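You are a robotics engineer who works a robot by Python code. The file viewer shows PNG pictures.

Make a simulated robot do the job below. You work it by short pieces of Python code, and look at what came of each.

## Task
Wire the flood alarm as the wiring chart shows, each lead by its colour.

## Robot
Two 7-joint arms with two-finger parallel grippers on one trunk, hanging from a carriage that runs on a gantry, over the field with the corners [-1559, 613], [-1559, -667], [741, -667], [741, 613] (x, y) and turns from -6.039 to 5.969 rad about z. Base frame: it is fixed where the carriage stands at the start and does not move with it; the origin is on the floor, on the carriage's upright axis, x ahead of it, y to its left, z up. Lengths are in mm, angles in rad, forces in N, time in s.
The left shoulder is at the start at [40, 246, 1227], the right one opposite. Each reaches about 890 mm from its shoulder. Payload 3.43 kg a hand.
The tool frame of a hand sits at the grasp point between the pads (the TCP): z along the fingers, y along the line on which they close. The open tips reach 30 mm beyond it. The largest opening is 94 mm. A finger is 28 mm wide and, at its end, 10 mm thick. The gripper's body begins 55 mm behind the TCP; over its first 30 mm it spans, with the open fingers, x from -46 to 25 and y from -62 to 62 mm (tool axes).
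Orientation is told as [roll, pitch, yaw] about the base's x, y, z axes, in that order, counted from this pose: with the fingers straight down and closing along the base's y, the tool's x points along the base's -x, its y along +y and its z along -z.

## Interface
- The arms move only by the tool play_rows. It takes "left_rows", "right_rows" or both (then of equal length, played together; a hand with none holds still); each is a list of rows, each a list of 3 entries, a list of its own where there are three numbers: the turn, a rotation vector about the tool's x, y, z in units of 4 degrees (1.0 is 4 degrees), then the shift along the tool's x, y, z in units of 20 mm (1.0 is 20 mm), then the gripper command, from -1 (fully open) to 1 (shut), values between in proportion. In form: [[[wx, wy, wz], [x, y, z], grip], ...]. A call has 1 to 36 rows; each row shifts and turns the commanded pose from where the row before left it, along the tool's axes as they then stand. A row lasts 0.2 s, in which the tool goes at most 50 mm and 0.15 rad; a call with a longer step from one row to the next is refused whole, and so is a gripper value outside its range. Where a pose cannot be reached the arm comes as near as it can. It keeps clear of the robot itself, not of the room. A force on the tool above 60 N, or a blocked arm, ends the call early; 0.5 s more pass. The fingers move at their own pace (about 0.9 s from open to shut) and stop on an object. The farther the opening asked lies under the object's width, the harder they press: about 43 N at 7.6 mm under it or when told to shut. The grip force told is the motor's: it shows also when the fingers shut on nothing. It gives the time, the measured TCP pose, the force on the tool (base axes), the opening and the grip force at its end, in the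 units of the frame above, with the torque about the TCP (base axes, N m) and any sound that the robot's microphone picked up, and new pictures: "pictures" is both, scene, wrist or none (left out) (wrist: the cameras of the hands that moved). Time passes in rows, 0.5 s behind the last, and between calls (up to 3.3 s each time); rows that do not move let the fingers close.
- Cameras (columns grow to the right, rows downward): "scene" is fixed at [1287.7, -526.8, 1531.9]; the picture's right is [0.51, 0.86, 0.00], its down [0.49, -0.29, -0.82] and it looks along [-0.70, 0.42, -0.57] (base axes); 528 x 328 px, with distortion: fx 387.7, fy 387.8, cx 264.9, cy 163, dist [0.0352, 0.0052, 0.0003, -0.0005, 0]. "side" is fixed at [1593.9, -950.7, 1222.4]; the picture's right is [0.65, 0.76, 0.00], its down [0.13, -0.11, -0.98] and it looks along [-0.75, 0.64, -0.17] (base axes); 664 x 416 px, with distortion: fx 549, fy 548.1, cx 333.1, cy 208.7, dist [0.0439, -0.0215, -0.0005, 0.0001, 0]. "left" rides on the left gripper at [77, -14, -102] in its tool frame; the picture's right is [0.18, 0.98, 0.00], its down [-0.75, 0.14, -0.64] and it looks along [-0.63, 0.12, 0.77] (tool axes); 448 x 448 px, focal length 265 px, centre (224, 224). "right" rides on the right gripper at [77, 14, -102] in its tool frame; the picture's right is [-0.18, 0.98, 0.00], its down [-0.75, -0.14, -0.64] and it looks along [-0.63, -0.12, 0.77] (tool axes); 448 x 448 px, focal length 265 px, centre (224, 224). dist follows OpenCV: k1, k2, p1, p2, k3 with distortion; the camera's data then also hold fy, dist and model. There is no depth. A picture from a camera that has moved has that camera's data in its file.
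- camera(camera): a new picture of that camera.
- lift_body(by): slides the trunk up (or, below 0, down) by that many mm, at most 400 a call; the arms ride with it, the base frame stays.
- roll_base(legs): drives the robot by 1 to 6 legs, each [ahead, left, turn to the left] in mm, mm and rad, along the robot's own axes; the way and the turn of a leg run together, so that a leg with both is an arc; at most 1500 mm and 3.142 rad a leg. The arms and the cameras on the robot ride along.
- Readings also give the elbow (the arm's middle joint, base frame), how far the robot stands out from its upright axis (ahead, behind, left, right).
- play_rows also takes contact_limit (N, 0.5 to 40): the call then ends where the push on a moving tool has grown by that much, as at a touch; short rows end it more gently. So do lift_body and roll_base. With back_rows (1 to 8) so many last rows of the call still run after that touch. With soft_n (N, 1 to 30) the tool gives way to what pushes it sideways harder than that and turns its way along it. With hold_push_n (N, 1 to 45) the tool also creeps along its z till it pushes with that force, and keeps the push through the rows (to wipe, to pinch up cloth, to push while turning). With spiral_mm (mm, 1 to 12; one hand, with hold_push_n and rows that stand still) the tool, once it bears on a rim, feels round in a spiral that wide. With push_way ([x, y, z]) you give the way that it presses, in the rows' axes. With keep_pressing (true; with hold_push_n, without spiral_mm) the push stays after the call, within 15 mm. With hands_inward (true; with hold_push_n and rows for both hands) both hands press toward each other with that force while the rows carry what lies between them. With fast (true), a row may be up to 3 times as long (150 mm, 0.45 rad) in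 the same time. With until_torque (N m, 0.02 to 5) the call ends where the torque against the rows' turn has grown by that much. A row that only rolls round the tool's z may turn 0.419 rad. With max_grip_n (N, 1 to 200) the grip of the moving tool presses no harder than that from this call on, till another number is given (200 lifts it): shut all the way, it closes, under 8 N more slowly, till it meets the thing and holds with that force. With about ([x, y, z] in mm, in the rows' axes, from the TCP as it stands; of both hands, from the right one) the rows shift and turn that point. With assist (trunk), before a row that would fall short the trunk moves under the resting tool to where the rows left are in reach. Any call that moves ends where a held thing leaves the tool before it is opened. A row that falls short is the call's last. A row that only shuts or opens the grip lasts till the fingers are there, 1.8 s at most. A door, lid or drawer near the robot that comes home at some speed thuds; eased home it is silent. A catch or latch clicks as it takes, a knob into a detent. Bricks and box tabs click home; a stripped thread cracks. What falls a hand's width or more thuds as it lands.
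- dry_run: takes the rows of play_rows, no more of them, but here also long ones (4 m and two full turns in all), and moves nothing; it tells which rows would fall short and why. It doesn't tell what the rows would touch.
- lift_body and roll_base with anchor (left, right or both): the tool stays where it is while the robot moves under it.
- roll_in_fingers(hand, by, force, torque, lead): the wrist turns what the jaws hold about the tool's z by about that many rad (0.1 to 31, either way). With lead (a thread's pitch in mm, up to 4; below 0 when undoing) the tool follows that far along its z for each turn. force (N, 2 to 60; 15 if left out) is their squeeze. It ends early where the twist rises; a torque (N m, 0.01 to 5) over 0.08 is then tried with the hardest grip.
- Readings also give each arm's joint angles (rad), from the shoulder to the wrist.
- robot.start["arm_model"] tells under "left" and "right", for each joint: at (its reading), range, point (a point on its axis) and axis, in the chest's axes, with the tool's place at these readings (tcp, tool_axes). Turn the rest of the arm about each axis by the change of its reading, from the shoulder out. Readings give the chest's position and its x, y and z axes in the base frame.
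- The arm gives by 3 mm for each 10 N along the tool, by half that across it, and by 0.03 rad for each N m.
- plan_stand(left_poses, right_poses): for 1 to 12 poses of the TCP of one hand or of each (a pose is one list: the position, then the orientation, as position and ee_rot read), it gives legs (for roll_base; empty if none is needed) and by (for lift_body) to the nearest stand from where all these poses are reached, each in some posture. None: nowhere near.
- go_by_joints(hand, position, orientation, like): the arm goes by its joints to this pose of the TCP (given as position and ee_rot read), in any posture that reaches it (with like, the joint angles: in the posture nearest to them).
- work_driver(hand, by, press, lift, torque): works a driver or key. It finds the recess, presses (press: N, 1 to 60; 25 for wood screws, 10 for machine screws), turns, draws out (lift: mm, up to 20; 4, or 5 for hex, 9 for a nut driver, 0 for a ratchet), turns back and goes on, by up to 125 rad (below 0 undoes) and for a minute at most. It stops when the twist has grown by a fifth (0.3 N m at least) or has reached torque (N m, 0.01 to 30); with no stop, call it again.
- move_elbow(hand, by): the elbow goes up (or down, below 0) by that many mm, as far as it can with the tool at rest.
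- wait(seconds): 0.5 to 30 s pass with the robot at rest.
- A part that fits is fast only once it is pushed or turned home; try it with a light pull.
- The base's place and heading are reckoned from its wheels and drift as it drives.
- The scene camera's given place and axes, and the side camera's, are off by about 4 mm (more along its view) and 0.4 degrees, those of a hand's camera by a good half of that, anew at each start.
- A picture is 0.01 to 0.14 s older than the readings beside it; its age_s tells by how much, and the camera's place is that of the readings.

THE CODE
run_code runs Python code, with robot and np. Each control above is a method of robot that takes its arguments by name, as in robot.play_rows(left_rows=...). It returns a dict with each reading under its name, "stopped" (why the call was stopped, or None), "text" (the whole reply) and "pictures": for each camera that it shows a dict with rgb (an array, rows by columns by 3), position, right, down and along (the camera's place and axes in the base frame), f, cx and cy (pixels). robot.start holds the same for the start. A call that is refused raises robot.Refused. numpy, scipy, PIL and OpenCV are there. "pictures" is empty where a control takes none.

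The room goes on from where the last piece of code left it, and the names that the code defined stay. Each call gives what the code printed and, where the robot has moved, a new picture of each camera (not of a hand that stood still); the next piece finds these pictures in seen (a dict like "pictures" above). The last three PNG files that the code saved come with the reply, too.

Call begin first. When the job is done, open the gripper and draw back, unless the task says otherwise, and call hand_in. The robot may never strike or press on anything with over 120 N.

Request:
begin()

```text
The code runs in /workdir/runs/start0.
time: 0.0
left_position: [526.6, 93.8, 1234.6]
left_ee_rot: [0.0, 0.0, -0.001]
left_contact_force: [0.4, 0.0, 0.0]
left_moment: [0.04, -0.02, -0.01]
left_width: 94.1
left_gripper_force: 0.0
left_joint angles: [2.41, 0.134, -2.142, 1.299, -1.459, 0.902, 2.534]
left_elbow: [280.6, 265.1, 1468.2]
right_position: [328.0, -214.6, 1209.7]
right_ee_rot: [0.001, 0.0, 0.001]
right_contact_force: [0.1, 0.9, -0.1]
right_moment: [-0.02, 0.02, 0.02]
right_width: 93.9
right_gripper_force: 0.0
right_joint angles: [-0.185, 2.47, 0.815, 2.285, -1.126, 0.911, 2.983]
right_elbow: [111.9, -437.8, 1498.6]
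trunk travel left (down, up): [-700.0, 81.0]
robot x, y, heading: [0.3, -0.2, 0.001]
stands out: [580.0, 94.0, 347.0, 520.0]
chest position: [0.4, -0.0, 1227.2]
chest axes: [[1.0, 0.0, 0.0], [0.0, 1.0, 0.0], [0.0, 0.0, 1.0]]
at 0 s; pictures: scene, right, left, side
```

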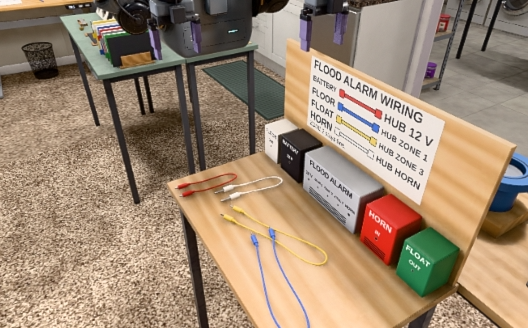

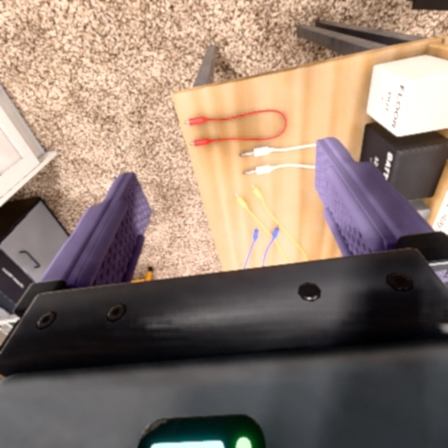

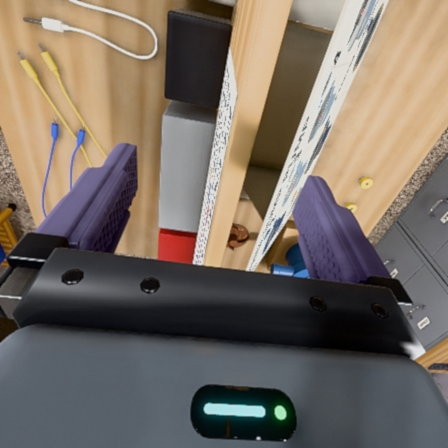

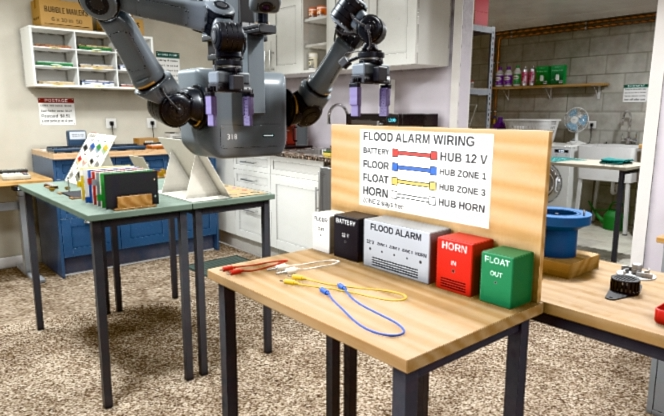

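```python
from PIL import Image
import cv2, os, json
print(robot.start.keys())
for k,v in robot.start['pictures'].items():
    print(k,{a:(b if a!='rgb' else b.shape) for a,b in v.items()})
print(robot.start['arm_model'])
def up(img,box,s,name):
    im=Image.fromarray(img).crop(box)
    im=im.resize((int(im.width*s),int(im.height*s)),Image.BICUBIC); im.save(name)
P=robot.start['pictures']
up(P['scene']['rgb'],(150,30,528,328),3.4,'a.png')
up(P['side']['rgb'],(200,110,560,380),3.6,'b.png')
```

```text
dict_keys(['stopped', 'text', 'time', 'left_position', 'left_ee_rot', 'left_contact_force', 'left_moment', 'left_width', 'left_gripper_force', 'left_joint angles', 'left_elbow', 'right_position', 'right_ee_rot', 'right_contact_force', 'right_moment', 'right_width', 'right_gripper_force', 'right_joint angles', 'right_elbow', 'trunk travel left (down, up)', 'robot x, y, heading', 'stands out', 'chest position', 'chest axes', 'pictures', 'arm_model'])
scene {'position': array([1287.7, -526.8, 1531.9]), 'right': array([0.5122, 0.8589, 0.    ]), 'down': array([ 0.4936, -0.2944, -0.8184]), 'along': array([-0.7029,  0.4192, -0.5747]), 'f': 387.7, 'cx': 264.9, 'cy': 163.0, 'fy': 387.8, 'dist': array([ 0.0352,  0.0052,  0.0003, -0.0005,  0.    ]), 'model': 'radial', 'age_s': 0.101, 'rgb': (328, 528, 3)}
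right {'position': array([ 252.3, -198.6, 1311.6]), 'right': array([1.847e-01, 9.828e-01, 3.000e-04]), 'down': array([ 0.7534, -0.1418,  0.6421]), 'along': array([ 0.6311, -0.1184, -0.7667]), 'f': 264.9, 'cx': 224.0, 'cy': 224.0, 'age_s': 0.093, 'rgb': (448, 448, 3)}
left {'position': array([ 448.6,   78.6, 1337.7]), 'right': array([-0.1849,  0.9827, -0.0025]), 'down': array([0.7529, 0.1434, 0.6424]), 'along': array([ 0.6317,  0.1168, -0.7664]), 'f': 264.9, 'cx': 224.0, 'cy': 224.0, 'age_s': 0.088, 'rgb': (448, 448, 3)}
side {'position': array([1593.9, -950.7, 1222.4]), 'right': array([0.652 , 0.7582, 0.    ]), 'down': array([ 0.1324, -0.1139, -0.9846]), 'along': array([-0.7465,  0.642 , -0.1747]), 'f': 549.0, 'cx': 333.1, 'cy': 208.7, 'fy': 548.1, 'dist': array([ 0.0439, -0.0215, -0.0005,  0.0001,  0.    ]), 'model': 'radial', 'age_s': 0.105, 'rgb': (416, 664, 3)}
{'left': {'at': [2.41013, 0.13404, -2.14169, 1.298, -1.45997, 0.90268, 2.53474], 'range': [[-1.15192, 2.96706], [-0.40143, 2.56563], [-2.56563, 2.56563], [0.03491, 2.51327], [-1.46608, 1.46608], [-2.00713, 2.00713], [-3.00197, 3.00197]], 'point': [[40.0, 173.2, 0.0], [40.0, 246.2, 0.0], [107.3, 259.8, 75.0], [279.2, 265.4, 241.2], [475.7, 59.4, 246.5], [526.1, 94.4, 198.0], [526.1, 94.3, 143.0]], 'axis': [[0.0, -1.0, 0.0], [-0.7442, 0.0, 0.6679], [-0.6619, -0.1337, -0.7376], [0.5779, 0.5356, -0.6157], [-0.5088, -0.3535, -0.785], [-0.5702, 0.8215, -0.0003], [-0.0002, 0.0002, 1.0]], 'slides': [False, False, False, False, False, False, False], 'tcp': [526.1, 94.3, 8.0], 'tool_axes': [[-1.0, 0.0, -0.0002], [0.0, 1.0, -0.0002], [0.0002, -0.0002, -1.0]]}, 'right': {'at': [-0.18588, 2.47034, 0.81489, 2.28429, -1.12644, 0.91019, 2.98294], 'range': [[-1.15192, 2.96706], [-0.40143, 2.56563], [-2.56563, 2.56563], [0.03491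, 2.51327], [-1.46608, 1.46608], [-2.00713, 2.00713], [-3.00197, 3.00197]], 'point': [[40.0, -173.2, 0.0], [40.0, -246.2, 0.0], [54.7, -309.4, 78.2], [112.7, -439.1, 270.7], [267.0, -205.0, 220.9], [328.0, -214.7, 173.0], [328.0, -214.7, 118.0]], 'axis': [[0.0, -1.0, 0.0], [-0.9828, 0.0, 0.1848], [0.1447, -0.622, 0.7696], [-0.6363, 0.5371, 0.5537], [0.6054, -0.0973, 0.79], [0.1582, 0.9874, 0.0003], [0.0006, 0.0002, -1.0]], 'slides': [False, False, False, False, False, False, False], 'tcp': [328.1, -214.7, -17.0], 'tool_axes': [[-1.0, 0.0003, -0.0006], [0.0003, 1.0, 0.0002], [0.0006, 0.0002, -1.0]]}}
at 0 s; pictures: a.png, b.png
```

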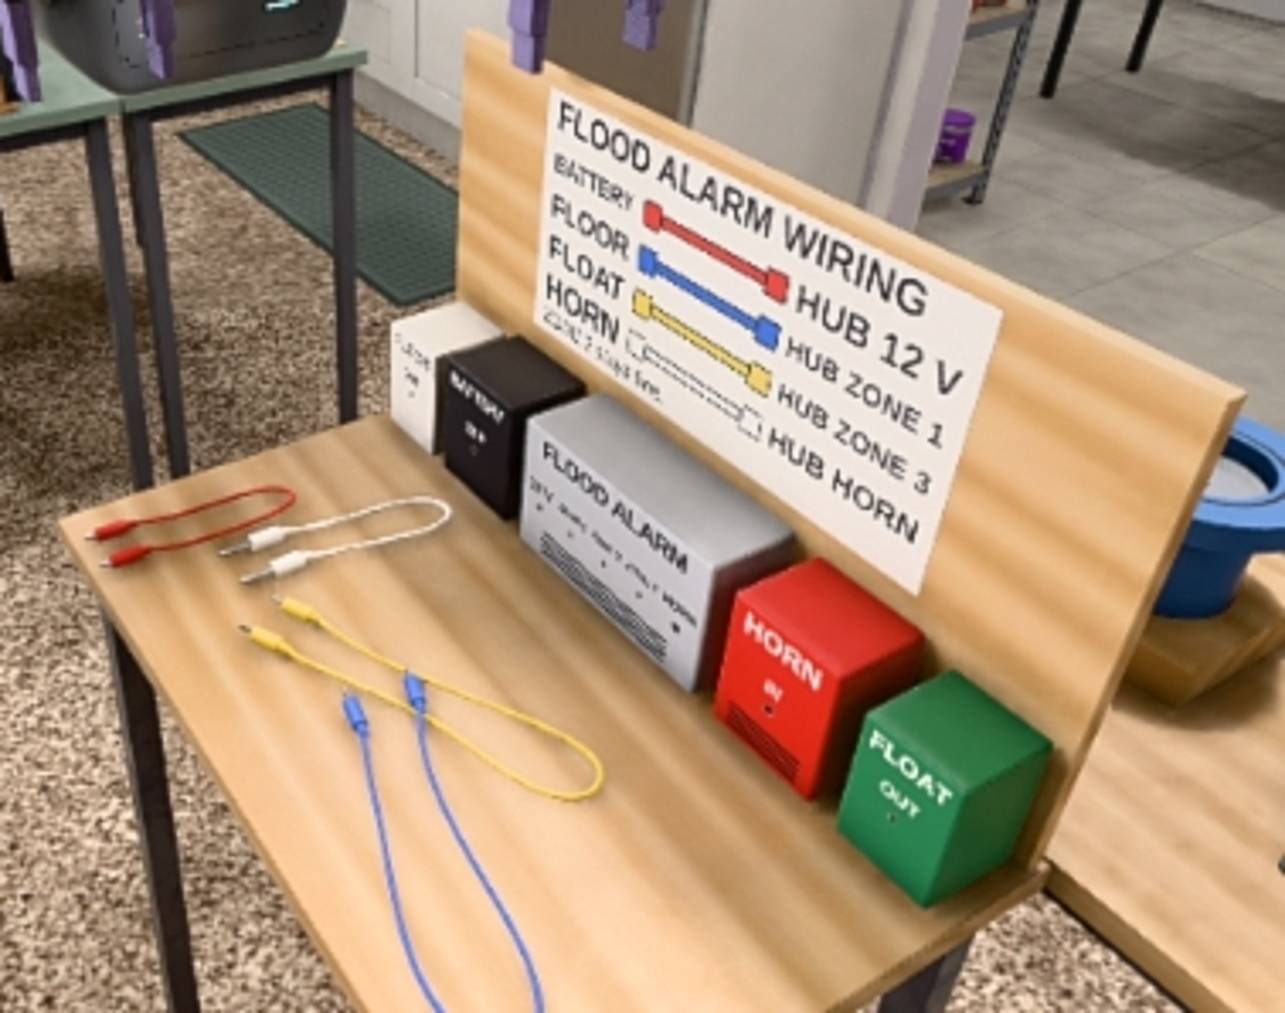

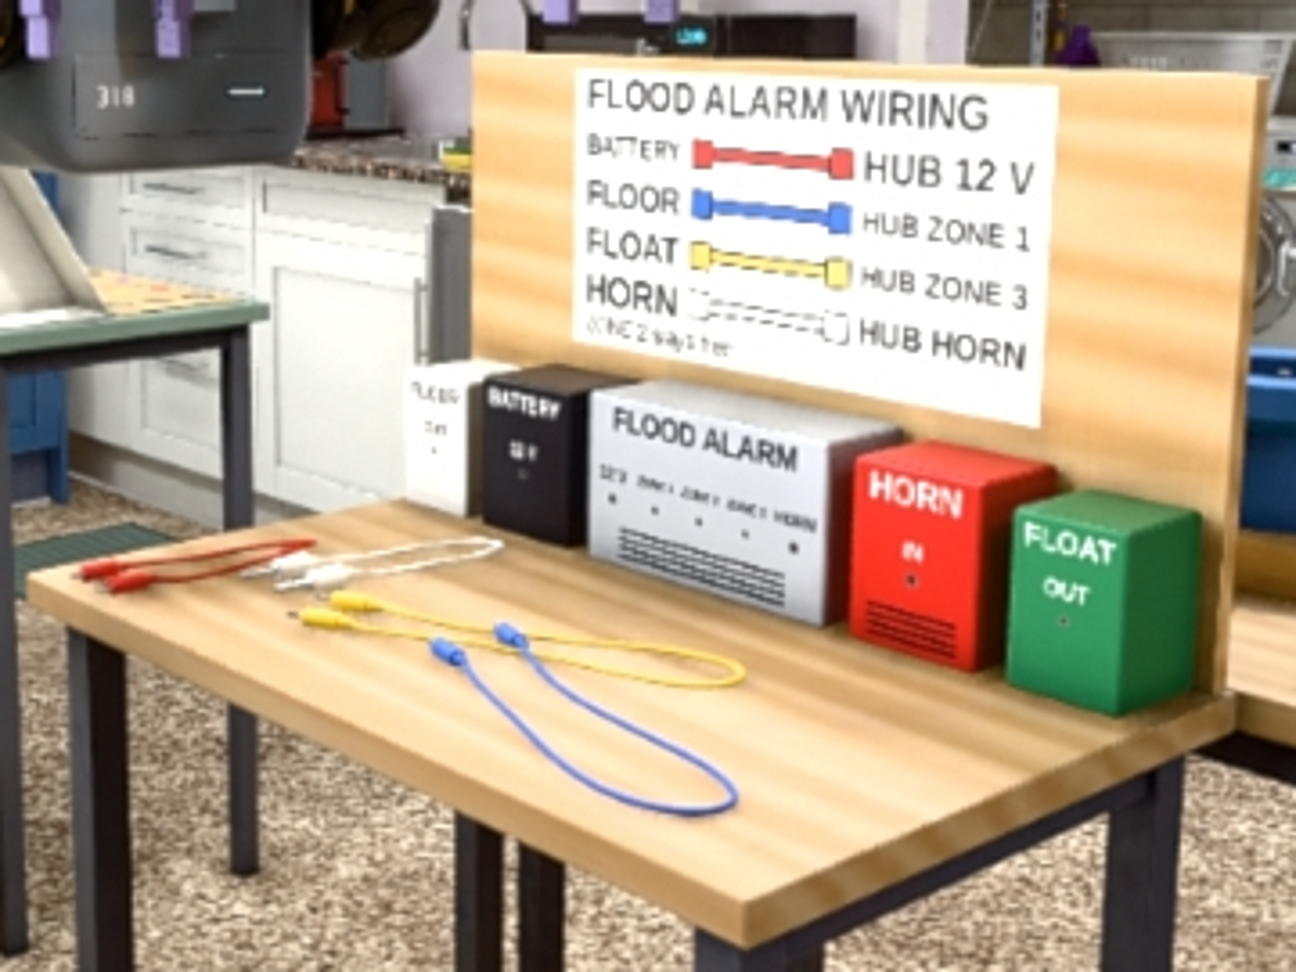

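```python
from scipy.spatial.transform import Rotation as Rot
np.set_printoptions(precision=2,suppress=True,linewidth=160)
def ray(c,u,v):
    fx=c['f'];fy=c.get('fy',fx)
    if 'dist' in c:
        K=np.array([[fx,0,c['cx']],[0,fy,c['cy']],[0,0,1.]])
        x,y=cv2.undistortPoints(np.array([[[u,v]]],float),K,np.array(c['dist'],float))[0,0]
    else: x,y=(u-c['cx'])/fx,(v-c['cy'])/fy
    d=x*np.array(c['right'])+y*np.array(c['down'])+np.array(c['along'])
    return np.array(c['position'],float),d/np.linalg.norm(d)
def proj(c,p):
    p=np.atleast_2d(np.array(p,float))-c['position']
    q=np.stack([p@c['right'],p@c['down'],p@c['along']],1)
    fx=c['f'];fy=c.get('fy',fx)
    K=np.array([[fx,0,c['cx']],[0,fy,c['cy']],[0,0,1.]])
    uv,_=cv2.projectPoints(q,np.zeros(3),np.zeros(3),K,np.array(c.get('dist',np.zeros(5)),float))
    return uv[:,0].squeeze()
def tri(obs):
    A=np.zeros((3,3));b=np.zeros(3);rs=[]
    for c,u,v in obs:
        o,d=ray(c,u,v);M=np.eye(3)-np.outer(d,d);A+=M;b+=M@o;rs.append((o,M))
    p=np.linalg.solve(A,b)
    return p,np.array([np.linalg.norm(M@(p-o)) for o,M in rs])
def onplane(c,u,v,p0,n=(0,0,1)):
    o,d=ray(c,u,v);n=np.array(n,float)
    if np.isscalar(p0): p0=np.array([0,0,p0])
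    return o+d*((np.array(p0)-o)@n)/(d@n)
sa=lambda x,y:(P['scene'],150+x/3.4-.5,30+y/3.4-.5)
sb=lambda x,y:(P['side'],200+x/3.6-.5,110+y/3.6-.5)
pts={'floor':((411,395),(434,451)),'batt':((474,450),(522,474)),'12v':((540,507),(612,498)),'z1':((571,535),(655,511)),'z2':((604,564),(699,522)),'z3':((639,596),(745,535)),'hubhorn':((676,628),(794,548)),'horn':((768,708),(910,580)),'float':((892,818),(1063,622)),
'tab_fl':((60,523),(28,574)),'board_tl':((467,30),(473,52)),'board_tr':((1232,402),(1258,77)),'red1':((112,530),(100,569)),'red2':((124,553),(130,580)),'w1':((265,538),(292,565)),'w2':((288,565),(330,575)),'y1':((299,609),(352,602)),'y2':((265,638),(324,619)),'b1':((415,690),(510,635)),'b2':((355,712),(447,651)),'greenbot':((927,905),(1117,714)),'greentop':((935,776),(1126,533))}
for k,(a,b) in pts.items(): print(k,*tri([sa(*a),sb(*b)]))
```

```text
floor [414.24  14.51 876.72] [0.32 0.32]
batt [517.78  15.15 876.69] [0.2 0.2]
12v [612.39  16.85 875.92] [0.16 0.16]
z1 [653.64  17.88 874.36] [0.6 0.6]
z2 [696.02  17.45 874.99] [0.53 0.53]
z3 [738.55  16.84 874.67] [0.37 0.37]
hubhorn [779.66  17.84 874.27] [0.69 0.69]
horn [871.28  19.65 872.91] [0.4 0.4]
float [978.46  20.19 871.93] [0.61 0.61]
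tab_fl [ 366.47 -313.48  827.52] [1.69 1.69]
board_tl [ 368.3    94.52 1186.46] [0.3 0.3]
board_tr [1030.92   98.64 1182.55] [1.18 1.18]
red1 [ 408.03 -280.63  834.33] [1. 1.]
red2 [ 447.59 -282.68  836.61] [1.39 1.39]
w1 [ 485.65 -173.43  834.35] [0.12 0.12]
w2 [ 531.01 -174.23  837.44] [0.62 0.62]
y1 [ 576.41 -188.76  831.43] [0.13 0.13]
y2 [ 594.35 -226.27  832.14] [1.03 1.03]
b1 [ 699.46 -156.94  832.13] [0.33 0.33]
b2 [ 695.17 -205.08  831.07] [0.22 0.22]
greenbot [1014.02   24.33  825.38] [0.03 0.03]
greentop [1003.79   22.63  929.9 ] [9.04 9.04]
at 0 s; pictures: none, as the robot has not moved
```

```python
R0=np.diag([-1.,1,-1])
S=dict(robot.start)
def upd(r):
    global S
    for k,v in r.items():
        if k not in('pictures',): S[k]=v
    return r
def eul2R(e): return Rot.from_euler('xyz',e).as_matrix()@R0
def R2eul(R): return Rot.from_matrix(R@R0.T).as_euler('xyz')
def pose(h): return np.array(S[h+'_position'],float),eul2R(S[h+'_ee_rot'])
def st(h=None):
    for hh in ([h] if h else ['left','right']):
        print(hh,'p',S[hh+'_position'],'rot',S[hh+'_ee_rot'],'F',S[hh+'_contact_force'],'M',S[hh+'_moment'],'w',S[hh+'_width'],'g',S[hh+'_gripper_force'],'q',S[hh+'_joint angles'],'el',S[hh+'_elbow'])
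    print('t',S['time'],'stopped',S['stopped'],'base',S['robot x, y, heading'],'chest',S['chest position'])
r=upd(robot.lift_body(by=70)); st()
r=upd(robot.roll_base(legs=[[0,-330,0]])); print(r['text'])
```

```text
left p [526.6, 94.2, 1304.7] rot [0.0, 0.0, -0.001] F [-0.6, -0.3, 0.2] M [-0.02, -0.02, 0.04] w 94.1 g 0.1 q [2.412, 0.133, -2.147, 1.3, -1.454, 0.906, 2.538] el [276.7, 265.1, 1542.0]
right p [328.6, -214.7, 1279.2] rot [0.001, 0.0, 0.001] F [-1.0, 0.5, 0.9] M [-0.01, 0.01, -0.01] w 93.9 g 0.0 q [-0.188, 2.47, 0.817, 2.285, -1.127, 0.908, 2.983] el [110.9, -441.6, 1566.8]
t 1.4 stopped None base [0.3, -0.2, 0.001] chest [-0.5, 1.5, 1296.7]
time: 3.7
left_position: [526.5, -236.7, 1305.3]
left_ee_rot: [0.0, -0.001, -0.003]
left_contact_force: [-0.2, 0.4, -0.2]
left_moment: [-0.01, 0.0, 0.0]
left_width: 94.1
left_gripper_force: 0.2
left_joint angles: [2.414, 0.133, -2.147, 1.299, -1.456, 0.908, 2.536]
left_elbow: [278.4, -61.7, 1538.1]
right_position: [325.7, -544.5, 1279.4]
right_ee_rot: [0.0, 0.0, -0.005]
right_contact_force: [0.1, 0.6, 0.4]
right_moment: [-0.02, -0.03, 0.0]
right_width: 93.9
right_gripper_force: 0.0
right_joint angles: [-0.187, 2.47, 0.817, 2.285, -1.127, 0.909, 2.983]
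right_elbow: [112.3, -766.6, 1568.1]
trunk travel left (down, up): [-770.0, 11.0]
robot x, y, heading: [-2.9, -330.3, -0.004]
stands out: [580.0, 94.0, 346.0, 520.0]
chest position: [0.4, -328.9, 1297.3]
chest axes: [[1.0, -0.003, 0.0], [0.003, 1.0, 0.0], [0.0, 0.0, 1.0]]
at 4 s; pictures: scene, right, left, side
```

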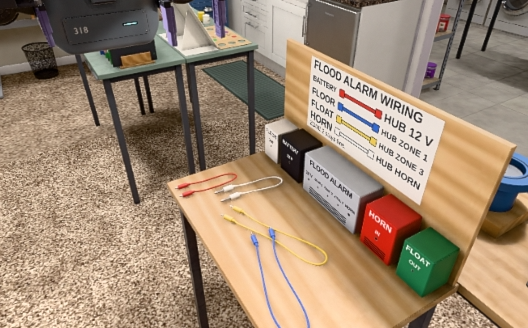

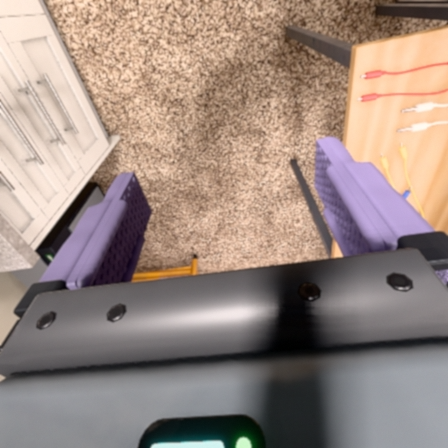

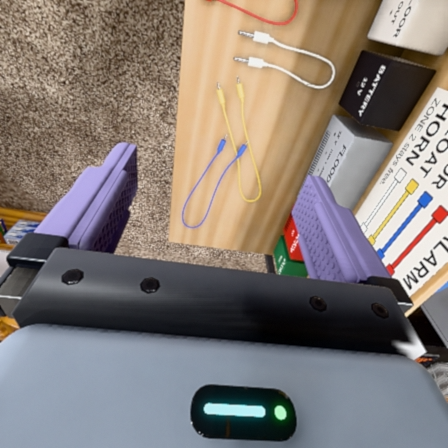

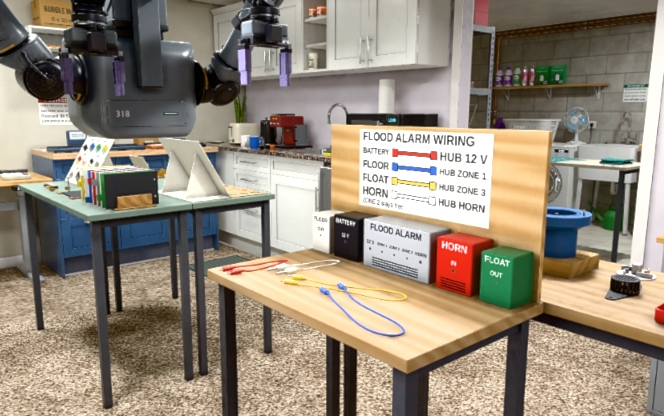

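```python
from scipy.optimize import least_squares
AM=robot.start['arm_model']
def fk(h,q,pts=False):
    m=AM[h];R=np.eye(3);t=np.zeros(3);PP=[]
    for i in range(7):
        a=np.array(m['axis'][i],float);a/=np.linalg.norm(a);p=np.array(m['point'][i],float)
        PP.append(R@p+t)
        Ri=Rot.from_rotvec(a*(q[i]-m['at'][i])).as_matrix()
        t=R@(p-Ri@p)+t;R=R@Ri
    T=R@np.array(m['tcp'])+t;RR=R@np.array(m['tool_axes']).T
    return (T,RR,np.array(PP)) if pts else (T,RR)
def Rz(a): return Rot.from_euler('z',a).as_matrix()
def Rgrip(yaw_deg,tilt_deg):
    # -x_tool points to yaw; fingers lean toward that direction by tilt
    return Rz(np.radians(yaw_deg))@Rot.from_euler('y',-np.radians(tilt_deg)).as_matrix()@R0
def ik(h,p,R,base,q0,w=0.3):
    bx,by,hd,cz=base
    Rb=Rz(hd);pc=Rb.T@(np.array(p)-[bx,by,cz]);Rc=Rb.T@R
    rg=np.array(AM[h]['range']);mid=rg.mean(1);hw=(rg[:,1]-rg[:,0])/2
    def f(q):
        T,RR=fk(h,q)
        return np.r_[T-pc,200*Rot.from_matrix(RR@Rc.T).as_rotvec(),w*((q-mid)/hw)**3*5]
    s=least_squares(f,np.clip(q0,rg[:,0]+1e-3,rg[:,1]-1e-3),bounds=(rg[:,0],rg[:,1]),max_nfev=60)
    T,RR,PP=fk(h,s.x,True)
    return s.x,np.linalg.norm(s.fun[:6]),Rb@PP[3]+[bx,by,cz],np.min(hw-abs(s.x-mid))
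print(Rgrip(90,25))
tests=[('floor',(414,-15,893),90,20),('z1',(654,-15,893),90,20),('float',(978,-15,893),90,20),('blue',(697,-180,855),150,20),('yel',(585,-210,855),165,20),('white',(510,-170,855),255,20),('red',(425,-275,855),255,20)]
for base in [(520,-600,np.pi/2,1227),(400,-560,np.radians(70),1227),(300,-500,np.radians(50),1227)]:
    print(base)
    q=np.array(S['right_joint angles'])
    for n,p,y,t in tests:
        q,e,el,mg=ik('right',p,Rgrip(y,t),base,q)
        print(' ',n,q,round(e,1),el,round(mg,2))
```

```text
[[-0.   -1.    0.  ]
 [-0.91  0.    0.42]
 [-0.42  0.   -0.91]]
(520, -600, 1.5707963267948966, 1227)
  floor [-1.15  2.57  0.9   2.   -0.43 -0.16  2.82] 217.7 [ 930.12 -280.32 1330.38] 0.0
  z1 [-1.15  2.57  0.76  1.85 -0.6  -0.13  2.74] 67.3 [ 932.71 -280.48 1326.59] 0.0
  float [-1.09  2.29  0.44  1.5  -0.55  0.14  2.25] 0.0 [1011.6  -339.27 1309.63] 0.06
  blue [-1.15  2.5   0.54  2.11 -0.4  -0.13  1.75] 0.0 [ 956.78 -292.74 1316.59] 0.0
  yel [-1.15  2.57  0.64  2.2  -0.35 -0.11  1.64] 50.8 [ 935.05 -280.92 1323.84] 0.0
  white [-1.15  2.57  0.8   2.07 -0.51  0.26  0.22] 145.3 [ 931.91 -280.39 1327.67] 0.0
  red [-1.15  2.57  0.85  2.28 -0.44  0.15  0.38] 185.7 [ 930.99 -280.33 1329.  ] 0.0
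(400, -560, np.float64(1.2217304763960306), 1227)
  floor [-1.15  2.57  0.93  2.11 -0.37 -0.16  2.56] 239.1 [ 894.28 -399.73 1331.16] 0.0
  z1 [-1.15  2.57  0.79  1.87 -0.46 -0.09  2.42] 107.9 [ 896.61 -400.66 1327.32] 0.0
  float [-1.15  2.57  0.4   1.33 -0.28  0.29  2.19] 50.6 [ 903.68 -405.59 1318.99] 0.0
  blue [-1.15  2.57  0.56  1.96 -0.36  0.1   1.44] 16.5 [ 900.7  -403.19 1321.99] 0.0
  yel [-1.15  2.57  0.66  2.16 -0.36  0.02  1.32] 59.9 [ 898.81 -401.89 1324.27] 0.0
  white [-1.15  2.57  0.84  2.13 -0.56  0.24 -0.08] 165.4 [ 895.71 -400.25 1328.72] 0.0
  red [-1.15  2.57  0.86  2.36 -0.51  0.15  0.09] 181.7 [ 895.37 -400.11 1329.28] 0.0
(300, -500, np.float64(0.8726646259971648), 1227)
  floor [-1.15  2.57  0.96  2.21 -0.32 -0.15  2.31] 258.5 [ 818.99 -518.24 1331.79] 0.0
  z1 [-1.15  2.57  0.83  1.92 -0.36 -0.05  2.14] 160.1 [ 820.57 -519.53 1328.48] 0.0
  float [-1.15  2.57  0.6   1.41 -0.25  0.2   1.92] 154.3 [ 823.61 -523.12 1322.88] 0.0
  blue [-1.15  2.57  0.63  1.9  -0.36  0.22  1.13] 65.1 [ 823.15 -522.49 1323.66] 0.0
  yel [-1.15  2.57  0.7   2.12 -0.39  0.13  1.01] 83.5 [ 822.27 -521.36 1325.23] 0.0
  white [-1.15  2.57  0.88  2.18 -0.61  0.2  -0.39] 188.0 [ 819.95 -518.98 1329.74] 0.0
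  red [-1.15  2.57  0.87  2.4  -0.59  0.13 -0.23] 177.7 [ 820.04 -519.05 1329.56] 0.0
at 4 s; pictures: none, as the robot has not moved
```

```python
import time
rng=np.random.default_rng(0)
def rodr(a,th):
    K=np.array([[0,-a[2],a[1]],[a[2],0,-a[0]],[-a[1],a[0],0]]);return np.eye(3)+np.sin(th)*K+(1-np.cos(th))*K@K
_A={h:(np.array([np.array(a)/np.linalg.norm(a) for a in AM[h]['axis']]),np.array(AM[h]['point'],float),np.array(AM[h]['at']),np.array(AM[h]['tcp'],float),np.array(AM[h]['tool_axes']).T,np.array(AM[h]['range'])) for h in AM}
def fk2(h,q):
    ax,pt,at,tcp,TA,rg=_A[h];R=np.eye(3);t=np.zeros(3);PP=np.zeros((7,3));AA=np.zeros((7,3))
    for i in range(7):
        PP[i]=R@pt[i]+t;AA[i]=R@ax[i]
        Ri=rodr(ax[i],q[i]-at[i]);t=R@(pt[i]-Ri@pt[i])+t;R=R@Ri
    return R@tcp+t,R@TA,PP,AA
def ik(h,p,R,base,q0,n=60):
    bx,by,hd,cz=base
    Rb=Rz(hd);pc=Rb.T@(np.array(p)-[bx,by,cz]);Rc=Rb.T@R
    rg=_A[h][5];mid=rg.mean(1);hw=(rg[:,1]-rg[:,0])/2;q=np.array(q0,float)
    for it in range(n):
        T,RR,PP,AA=fk2(h,q)
        e=np.r_[pc-T,200*cv2.Rodrigues(Rc@RR.T)[0].ravel()]
        J=np.vstack([np.cross(AA,T-PP).T,200*AA.T])
        Ji=J.T@np.linalg.inv(J@J.T+25*np.eye(6))
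        dq=Ji@e+(np.eye(7)-Ji@J)@(-0.25*((q-mid)/hw)**5)*(it<n-8)
        dq*=min(1,0.4/(abs(dq).max()+1e-9))
        q=np.clip(q+dq,rg[:,0],rg[:,1])
    return q,np.linalg.norm(e),Rb@PP[3]+[bx,by,cz],np.min(hw-abs(q-mid))
def iks(h,p,R,base,N=12):
    rg=_A[h][5];out=[]
    for i in range(N):
        q,e,el,mg=ik(h,p,R,base,rng.uniform(rg[:,0],rg[:,1])*0.8)
        if e<2 and not any(abs(q-o[0]).max()<0.5 for o in out): out.append((q,el,mg))
    return sorted(out,key=lambda o:-o[2])
t0=time.time()
for base in [(520,-600,np.pi/2,1227),(520,-600,np.pi/2,1080)]:
    print(base)
    for n,p,y,t in tests:
        for q,el,mg in iks('right',p,Rgrip(y,t),base)[:3]: print(' ',n,q,el.round(0),round(mg,2))
print(time.time()-t0)
```

```text
(520, -600, 1.5707963267948966, 1227)
  floor [ 0.68 -0.28 -0.69  1.19  0.04 -1.62  0.69] [ 654. -340.  993.] 0.12
  floor [ 0.72 -0.28 -0.58  1.14 -0.55 -1.6   1.19] [ 656. -329. 1003.] 0.12
  floor [ 0.69 -0.32 -0.76  1.13  0.58 -1.6   0.24] [ 639. -342.  999.] 0.08
  z1 [ 0.44  0.03 -0.41  1.65  0.42 -1.74 -0.01] [ 766. -389.  933.] 0.27
  z1 [ 1.43  0.49 -1.61  1.52 -1.27 -0.41  2.55] [ 898. -249. 1182.] 0.2
  float [ 1.23  1.07 -1.31  1.39 -1.15 -0.24  1.79] [1050. -381. 1171.] 0.32
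  float [ 0.53  0.06  0.6   1.52 -0.41 -1.71 -0.19] [ 803. -367.  949.] 0.29
  float [ 1.43 -0.22  1.61  1.34  1.31 -0.43 -2.64] [ 722. -226. 1179.] 0.16
  blue [ 1.21  0.96 -1.54  2.07 -1.06 -0.3   1.49] [1027. -355. 1151.] 0.4
  yel [ 1.31  0.66 -1.67  2.05 -1.06 -0.3   1.52] [ 951. -285. 1150.] 0.4
  yel [-0.01 -0.05 -0.45  2.08  0.64 -1.94 -1.45] [ 735. -534.  889.] 0.07
  white [ 1.59  0.08 -2.    1.39 -1.15  0.45  0.01] [ 766. -220. 1222.] 0.31
  red [ 1.55 -0.06 -1.92  1.57 -1.11  0.31  0.34] [ 718. -224. 1209.] 0.35
(520, -600, 1.5707963267948966, 1080)
  floor [ 0.88 -0.33 -0.68  1.29  0.31 -1.91  0.44] [ 638. -302.  899.] 0.07
  floor [ 1.8  -0.21 -1.72  0.98 -1.4  -0.03  2.77] [ 664. -243. 1148.] 0.07
  floor [ 2.19 -0.37 -2.4   1.22 -0.73  0.53 -3.  ] [ 625. -296. 1241.] 0.0
  z1 [ 1.89  0.47 -1.83  1.63 -1.3  -0.04  2.73] [ 893. -258. 1173.] 0.17
  float [-0.78  2.25  0.51  1.56 -0.87  0.28  2.19] [1021. -383. 1220.] 0.32
  float [ 1.85  1.09 -1.78  1.47 -1.3  -0.    1.96] [1052. -381. 1125.] 0.16
  float [ 1.89 -0.2   1.84  1.47  1.29  0.   -2.84] [ 727. -237. 1180.] 0.16
  blue [ 1.78  0.99 -1.73  2.23 -1.17  0.03  1.79] [1032. -351. 1120.] 0.28
  blue [-0.8   2.35  0.7   2.26 -0.7   0.13  1.89] [ 992. -361. 1238.] 0.21
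  yel [ 1.79  0.67 -1.74  2.22 -1.11  0.04  1.83] [ 953. -282. 1138.] 0.3
  white [ 1.95  0.12 -2.01  1.57 -1.12  0.73  0.16] [ 778. -240. 1194.] 0.35
  red [ 1.93 -0.01 -1.86  1.75 -1.04  0.61  0.53] [ 732. -240. 1190.] 0.39
  red [ 2.2  -0.11 -2.16  1.81 -0.53  0.74  0.76] [ 703. -280. 1263.] 0.29
4.948103666305542
at 4 s; pictures: none, as the robot has not moved
```

```python
tests=[('floor',(414,-15,893),90,20),('z1',(654,-15,893),90,20),('float',(978,-15,893),90,20),('floorB',(414,-100,893),90,20),('z1B',(654,-120,950),90,20),('blue',(697,-180,855),150,20),('yel',(585,-210,855),165,20),('white',(510,-170,855),255,20),('red',(425,-275,855),255,20)]
q0=np.array([1.4,0.7,-1.6,1.6,-1.1,-0.3,2.0])
for bx,by,hd in [(150,-600,90),(300,-600,90),(250,-500,90),(150,-500,70),(100,-450,55),(250,-550,70),(400,-600,90)]:
  for cz in [1150,1227,1300]:
    base=(bx,by,np.radians(hd),cz);o=[]
    for n,p,y,t in tests:
        qq=q0.copy();qq[6]=2.3-np.radians(y-hd)
        q,e,el,mg=ik('right',p,Rgrip(y,t),base,qq)
        o.append(round(mg,2) if e<2 else -round(e))
    print(bx,by,hd,cz,*o)
```

```text
150 -600 90 1150 0.22 0.26 -109 0.19 0.08 0.19 0.21 0.08 0.13
150 -600 90 1227 0.27 0.38 -94 0.25 0.27 0.39 0.4 0.13 0.18
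150 -600 90 1300 0.34 0.49 -131 0.32 0.46 0.54 0.54 0.19 0.23
300 -600 90 1150 0.18 0.24 0.29 0.02 0.11 0.28 0.29 0.21 0.3
300 -600 90 1227 0.19 0.32 0.41 0.13 0.21 0.45 0.41 0.23 0.3
300 -600 90 1300 0.22 0.41 0.3 0.18 0.33 0.59 0.53 0.25 0.3
250 -500 90 1150 0.07 0.19 0.23 -40 -2 0.35 0.1 0.15 0.03
250 -500 90 1227 0.19 0.34 0.39 -18 0.22 0.45 0.22 0.19 0.17
250 -500 90 1300 0.21 0.5 0.54 0.13 0.3 0.59 0.38 0.24 0.27
150 -500 70 1150 0.25 0.3 -129 0.24 0.2 0.23 0.24 0.18 0.23
150 -500 70 1227 0.27 0.37 -104 0.26 0.29 0.34 0.33 0.19 0.24
150 -500 70 1300 0.31 0.45 -99 0.3 0.39 0.43 0.42 0.21 0.24
100 -450 55 1150 0.3 0.33 -152 0.29 0.28 0.26 0.26 0.19 0.24
100 -450 55 1227 0.31 0.37 -150 0.31 0.33 0.32 0.32 0.19 0.23
100 -450 55 1300 0.35 0.44 -158 0.34 0.4 0.37 0.37 0.19 0.23
250 -550 70 1150 0.22 0.29 -113 0.22 0.24 0.31 0.32 0.25 0.32
250 -550 70 1227 0.23 0.34 -109 0.21 0.29 0.38 0.38 0.24 0.31
250 -550 70 1300 0.26 0.41 -98 0.22 0.35 0.45 0.43 0.23 0.29
400 -600 90 1150 0.13 0.22 0.27 -15 0.15 0.31 0.29 0.28 0.37
400 -600 90 1227 0.13 0.26 0.39 0.01 0.19 0.44 0.4 0.29 0.35
400 -600 90 1300 0.16 0.33 0.51 0.11 0.25 0.56 0.49 0.29 0.33
at 4 s; pictures: none, as the robot has not moved
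```

```python
def drive_to(x,y,hd):
    bx,by,bh=S['robot x, y, heading']
    d=Rz(-bh)@np.array([x-bx,y-by,0])
    legs=[]
    if np.linalg.norm(d)>3: legs.append([float(d[0]),float(d[1]),0])
    if abs(hd-bh)>0.005: legs.append([0,0,float(hd-bh)])
    return upd(robot.roll_base(legs=legs))
r=drive_to(150,-420,0.8); st()
if not S['stopped']:
    r=drive_to(290,-570,np.pi/2); st()
```

```text
left p [448.6, 26.6, 1304.7] rot [0.0, -0.001, 0.806] F [-0.1, 0.3, -0.6] M [-0.01, -0.01, 0.02] w 94.1 g 0.1 q [2.414, 0.133, -2.147, 1.3, -1.454, 0.908, 2.538] el [155.3, -35.2, 1536.5]
right p [532.6, -329.6, 1280.1] rot [-0.002, 0.001, 0.806] F [0.1, 0.5, -0.7] M [0.0, 0.03, 0.03] w 93.9 g 0.1 q [-0.187, 2.47, 0.817, 2.285, -1.127, 0.909, 2.983] el [548.8, -641.4, 1565.5]
t 7.4 stopped None base [151.4, -418.5, 0.802] chest [152.3, -418.1, 1296.7]
left p [194.1, -42.1, 1304.7] rot [-0.002, -0.001, 1.573] F [0.0, -0.2, 0.0] M [0.04, -0.01, 0.02] w 94.1 g 0.0 q [2.414, 0.134, -2.147, 1.3, -1.454, 0.906, 2.538] el [25.4, -289.4, 1539.8]
right p [503.6, -238.8, 1279.0] rot [0.0, 0.0, 1.574] F [0.3, -0.7, -0.2] M [0.01, 0.01, 0.01] w 93.9 g 0.0 q [-0.187, 2.471, 0.817, 2.283, -1.129, 0.909, 2.983] el [729.4, -452.7, 1565.9]
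t 10.9 stopped None base [292.1, -567.3, 1.572] chest [290.9, -568.1, 1296.2]
at 11 s; pictures: scene, right, left, side
```

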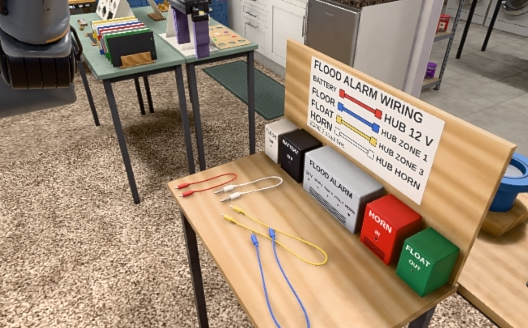

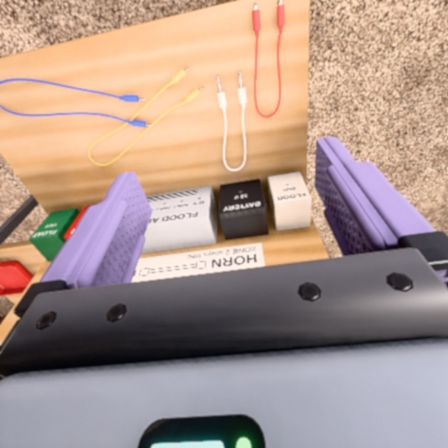

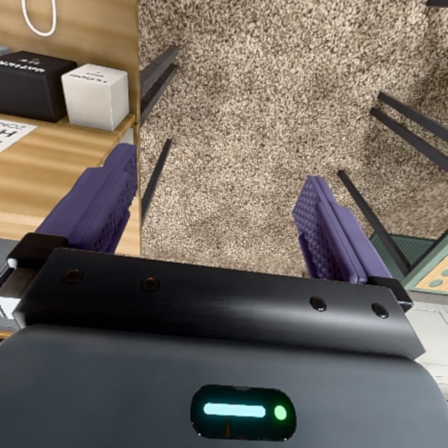

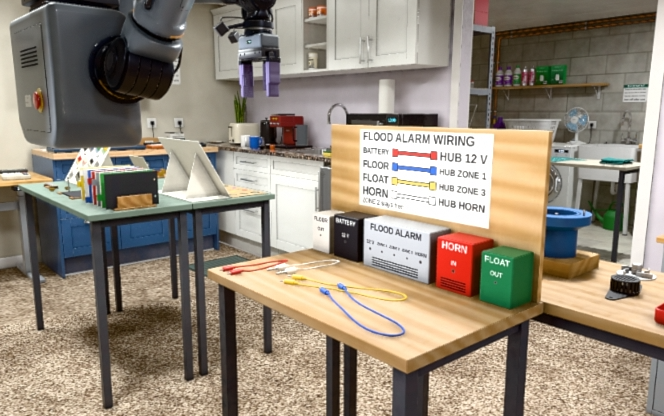

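```python
def curbase():
    bx,by,bh=S['robot x, y, heading'];c=S['chest position'];return (c[0],c[1],bh,c[2])
p=np.array([640,-230,1080.]);R=Rgrip(90,10)
q,e,el,mg=ik('right',p,R,curbase(),q0);print(q,e,el,mg)
try:
    r=upd(robot.go_by_joints(hand='right',position=p.tolist(),orientation=R2eul(R).tolist(),like=q.tolist()));print(r['text'])
except robot.Refused as ex: print('refused',ex)
```

```text
[ 2.03  1.41 -1.86  2.45 -1.47  0.02  2.61] 21.97853030710893 [ 866.65 -448.35 1324.92] 0.0
time: 16.6
left_position: [193.3, -42.0, 1305.2]
left_ee_rot: [0.0, -0.001, 1.573]
left_contact_force: [-0.3, -0.3, 0.5]
left_moment: [-0.01, 0.02, -0.03]
left_width: 94.1
left_gripper_force: 0.1
left_joint angles: [2.407, 0.138, -2.14, 1.306, -1.452, 0.897, 2.545]
left_elbow: [26.2, -290.1, 1540.6]
right_position: [640.1, -229.3, 1079.6]
right_ee_rot: [-0.002, -0.173, 1.571]
right_contact_force: [-0.3, -0.1, 0.1]
right_moment: [-0.01, -0.02, 0.0]
right_width: 93.9
right_gripper_force: 0.0
right_joint angles: [2.316, 1.386, -2.192, 2.454, -1.461, 0.019, 2.613]
right_elbow: [864.5, -448.6, 1344.8]
trunk travel left (down, up): [-770.0, 11.0]
robot x, y, heading: [292.1, -567.3, 1.572]
stands out: [580.0, 94.0, 348.0, 648.0]
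chest position: [290.9, -568.5, 1299.9]
chest axes: [[-0.0033, 1.0, -0.0001], [-1.0, -0.0033, 0.0], [0.0, 0.0001, 1.0]]
at 17 s; pictures: scene, right, side
```

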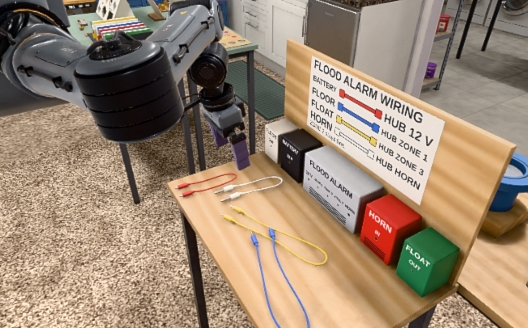

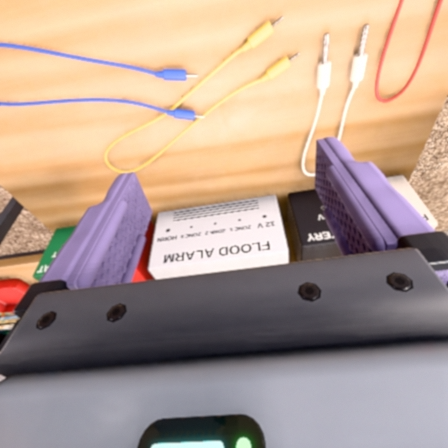

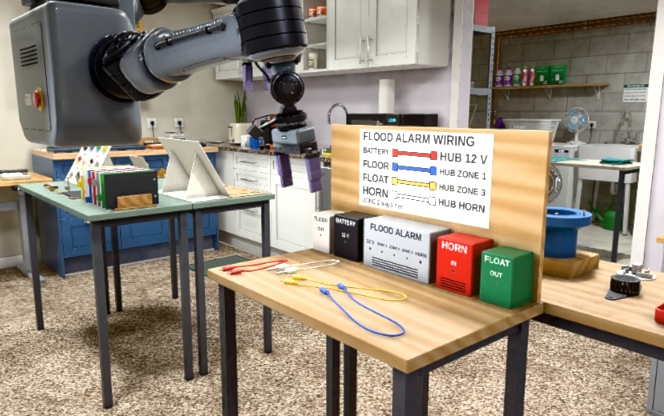

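```python
from PIL import ImageDraw
G={'left':-1.,'right':-1.}
def gw(w): return float(np.clip(1-2*w/94.,-1,1))
def mkrows(p0,Ra,way,grip,v=35,wv=0.12):
    rows=[];p=np.array(p0,float);R=Ra.copy()
    for p1,R1 in way:
        p1=np.array(p1,float);rv=Rot.from_matrix(R.T@R1).as_rotvec();d=p1-p
        n=max(1,int(np.ceil(max(np.linalg.norm(d)/v,np.linalg.norm(rv)/wv))))
        for i in range(n):
            rows.append([(rv/n/np.radians(4)).tolist(),(R.T@d/n/20).tolist(),grip])
            R=R@Rot.from_rotvec(rv/n).as_matrix()
        p=p1
    return rows
def still(n,g): return [[[0,0,0],[0,0,0],g] for _ in range(n)]
def path(h,way,grip=None,v=35,wv=0.12,check=True,hold=0,**kw):
    if grip is not None: G[h]=grip
    p0,Ra=pose(h)
    rows=mkrows(p0,Ra,way,G[h],v,wv)+still(hold,G[h])
    for i in range(0,len(rows),36):
        ch=rows[i:i+36]
        r=upd(robot.play_rows(**{h+'_rows':ch},**kw))
        if r['stopped']: print('STOPPED',r['stopped']);break
    p,R=pose(h);e=p-way[-1][0];er=Rot.from_matrix(R@way[-1][1].T).as_rotvec()
    if check and (np.linalg.norm(e)>2.5 or np.linalg.norm(er)>0.02): print('off by',e,er,r['text'][:0])
    return r
def move(h,p,R=None,**kw):
    if R is None: R=pose(h)[1]
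    return path(h,[(np.array(p,float),R)],**kw)
def dry(h,way):
    p0,Ra=pose(h);rows=mkrows(p0,Ra,way,G[h],48,0.14)
    return robot.dry_run(**{h+'_rows':rows[:36]})['text']
SH={}
def shot(h,name=None):
    r=upd(robot.camera(camera=h));c=r['pictures'][h]
    if h in('left','right'): c['tcp'],c['R']=pose(h)
    if name: SH[name]=c
    return c
def show(c,name,box=(0,0,448,280),s=3,marks=None,grid=0,rot=False):
    im=Image.fromarray(c['rgb']).crop(box);im=im.resize((int(im.width*s),int(im.height*s)),Image.BICUBIC)
    d=ImageDraw.Draw(im)
    if grid:
        for u in range((box[0]//grid+1)*grid,box[2],grid):
            x=(u+.5-box[0])*s;d.line([x,0,x,8],fill=(255,0,255));d.text((x+2,8),str(u),fill=(255,0,255))
        for v in range((box[1]//grid+1)*grid,box[3],grid):
            y=(v+.5-box[1])*s;d.line([0,y,8,y],fill=(255,0,255));d.text((10,y-5),str(v),fill=(255,0,255))
    if marks is not None:
        for u,v in np.atleast_2d(marks):
            x=(u+.5-box[0])*s;y=(v+.5-box[1])*s
            for a,b in((1,0),(-1,0),(0,1),(0,-1)): d.line([x+3*a,y+3*b,x+9*a,y+9*b],fill=(0,255,255))
    if rot: im=im.rotate(180)
    if name: im.save(name)
    return im
shot('right','s0')
print(dry('right',[(np.array([696,-70,950.]),Rgrip(90,20))]))
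r=move('right',[696,-70,950],Rgrip(90,20));print(r['text'])
c=shot('right','s1');show(c,'a.png')
print({k:v for k,v in c.items() if k!='rgb'})
```

```text
every row is in reach
time: 18.4
left_position: [193.2, -41.9, 1305.4]
left_ee_rot: [0.0, -0.001, 1.573]
left_contact_force: [0.5, -0.3, -0.4]
left_moment: [0.01, -0.05, -0.01]
left_width: 94.1
left_gripper_force: 0.2
left_joint angles: [2.41, 0.134, -2.143, 1.302, -1.456, 0.902, 2.538]
left_elbow: [24.5, -292.3, 1538.8]
right_position: [696.8, -71.1, 951.3]
right_ee_rot: [0.003, -0.347, 1.57]
right_contact_force: [-0.3, 0.3, 0.3]
right_moment: [-0.02, -0.02, -0.02]
right_width: 93.9
right_gripper_force: 0.0
right_joint angles: [1.775, 1.21, -2.14, 1.857, -0.897, -0.23, 2.154]
right_elbow: [844.7, -381.8, 1309.3]
right joints allow a turn about the tool's z of: [0.873, -5.236]
trunk travel left (down, up): [-770.0, 11.0]
robot x, y, heading: [292.1, -567.3, 1.572]
stands out: [580.0, 94.0, 347.0, 631.0]
chest position: [291.0, -568.7, 1298.1]
chest axes: [[-0.0033, 1.0, 0.0], [-1.0, -0.0033, 0.0], [0.0, 0.0, 1.0]]
{'position': array([ 682.5, -177.3, 1020.9]), 'right': array([-0.98,  0.17,  0.07]), 'down': array([0.14, 0.49, 0.86]), 'along': array([ 0.12,  0.86, -0.51]), 'f': 264.9, 'cx': 224.0, 'cy': 224.0, 'age_s': 0.082, 'tcp': array([696.8, -71.1, 951.3]), 'R': array([[-0.  , -1.  , -0.  ],
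       [-0.94, -0.  ,  0.34],
       [-0.34,  0.  , -0.94]])}
at 18 s; pictures: scene, right, side, a.png
```

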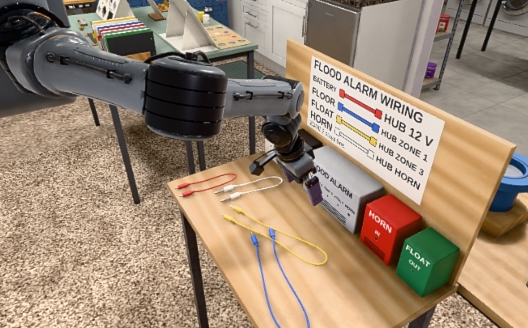

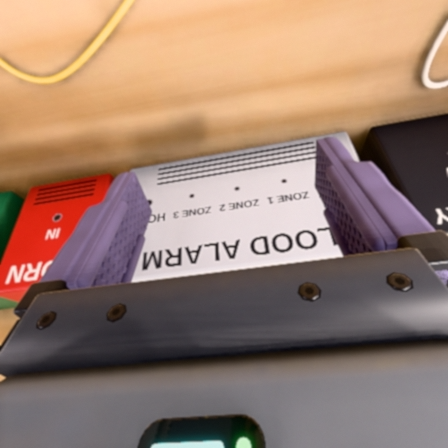

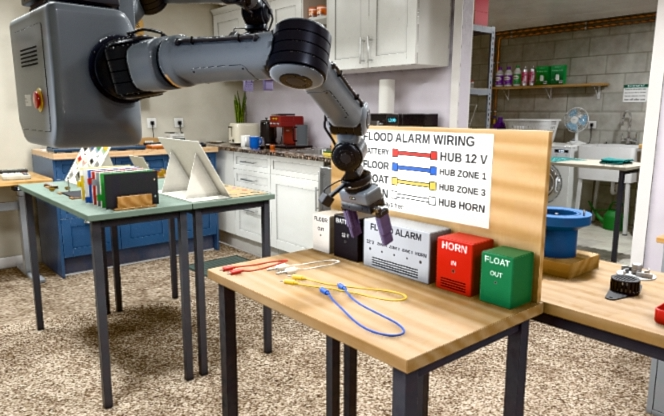

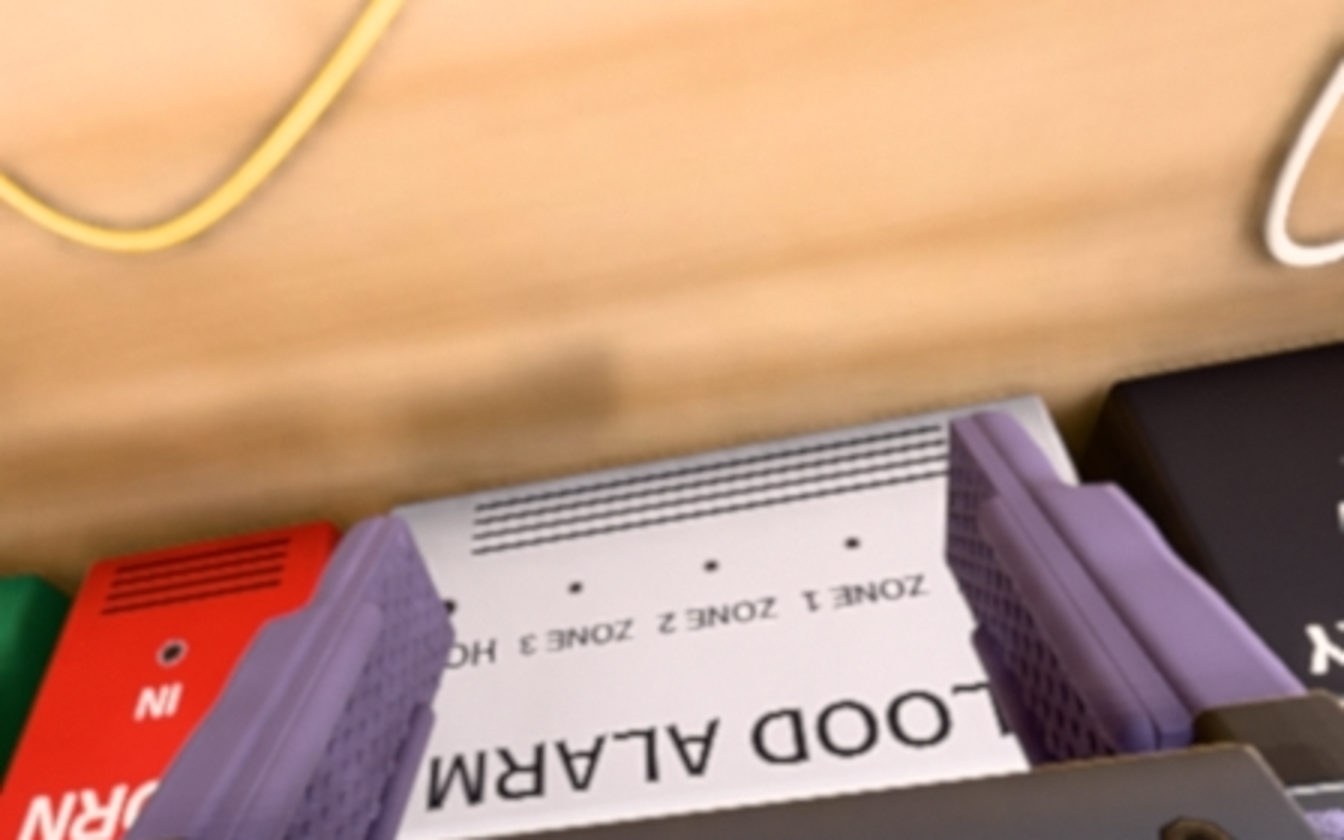

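```python
surv=[('s2',[770,-45,915],90,20),('s3',[870,-70,950],90,20),('s4',[950,-50,915],90,20),('s5',[640,-45,915],90,20),('s6',[530,-70,950],90,20),('s7',[500,-45,915],90,20),('s8',[414,-60,930],90,20)]
for n,p,y,t in surv:
    w=[(np.array(p,float),Rgrip(y,t))]
    d=dry('right',w)
    if 'every row' not in d: print(n,d);continue
    r=path('right',w,hold=1)
    if r['stopped']:break
    shot('right',n);print(n,S['right_position'],S['right_joint angles'])
ims=[show(SH[n],None,(0,40,448,280),1.5) for n,*_ in surv if n in SH]
def sheet(ims,cols,name):
    w,h=ims[0].size;rows=(len(ims)+cols-1)//cols
    I=Image.new('RGB',(w*cols,h*rows))
    for i,m in enumerate(ims): I.paste(m,((i%cols)*w,(i//cols)*h))
    I.save(name)
sheet(ims,2,'a.png')
```

```text
s2 [769.3, -43.8, 914.6] [1.672, 1.204, -2.143, 1.6, -0.764, -0.11, 1.948]
s3 [869.1, -69.6, 951.4] [1.74, 1.365, -2.093, 1.48, -0.88, 0.017, 1.712]
s4 [950.6, -50.5, 914.7] [1.576, 1.229, -2.107, 1.079, -0.733, 0.255, 1.567]
s5 [639.8, -46.1, 913.5] [1.567, 1.04, -2.0, 1.772, -0.871, -0.307, 2.232]
s6 [530.9, -70.5, 949.4] [1.656, 0.845, -1.991, 1.951, -1.042, -0.382, 2.615]
off by [-0.3  1.1  2.7] [-0.  0.  0.] 
s7 [499.7, -43.9, 917.7] [1.574, 0.709, -1.983, 1.803, -0.991, -0.393, 2.604]
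s8 [413.4, -60.1, 930.2] [1.576, 0.49, -1.941, 1.803, -1.119, -0.417, 2.854]
at 28 s; pictures: scene, right, side, a.png
```

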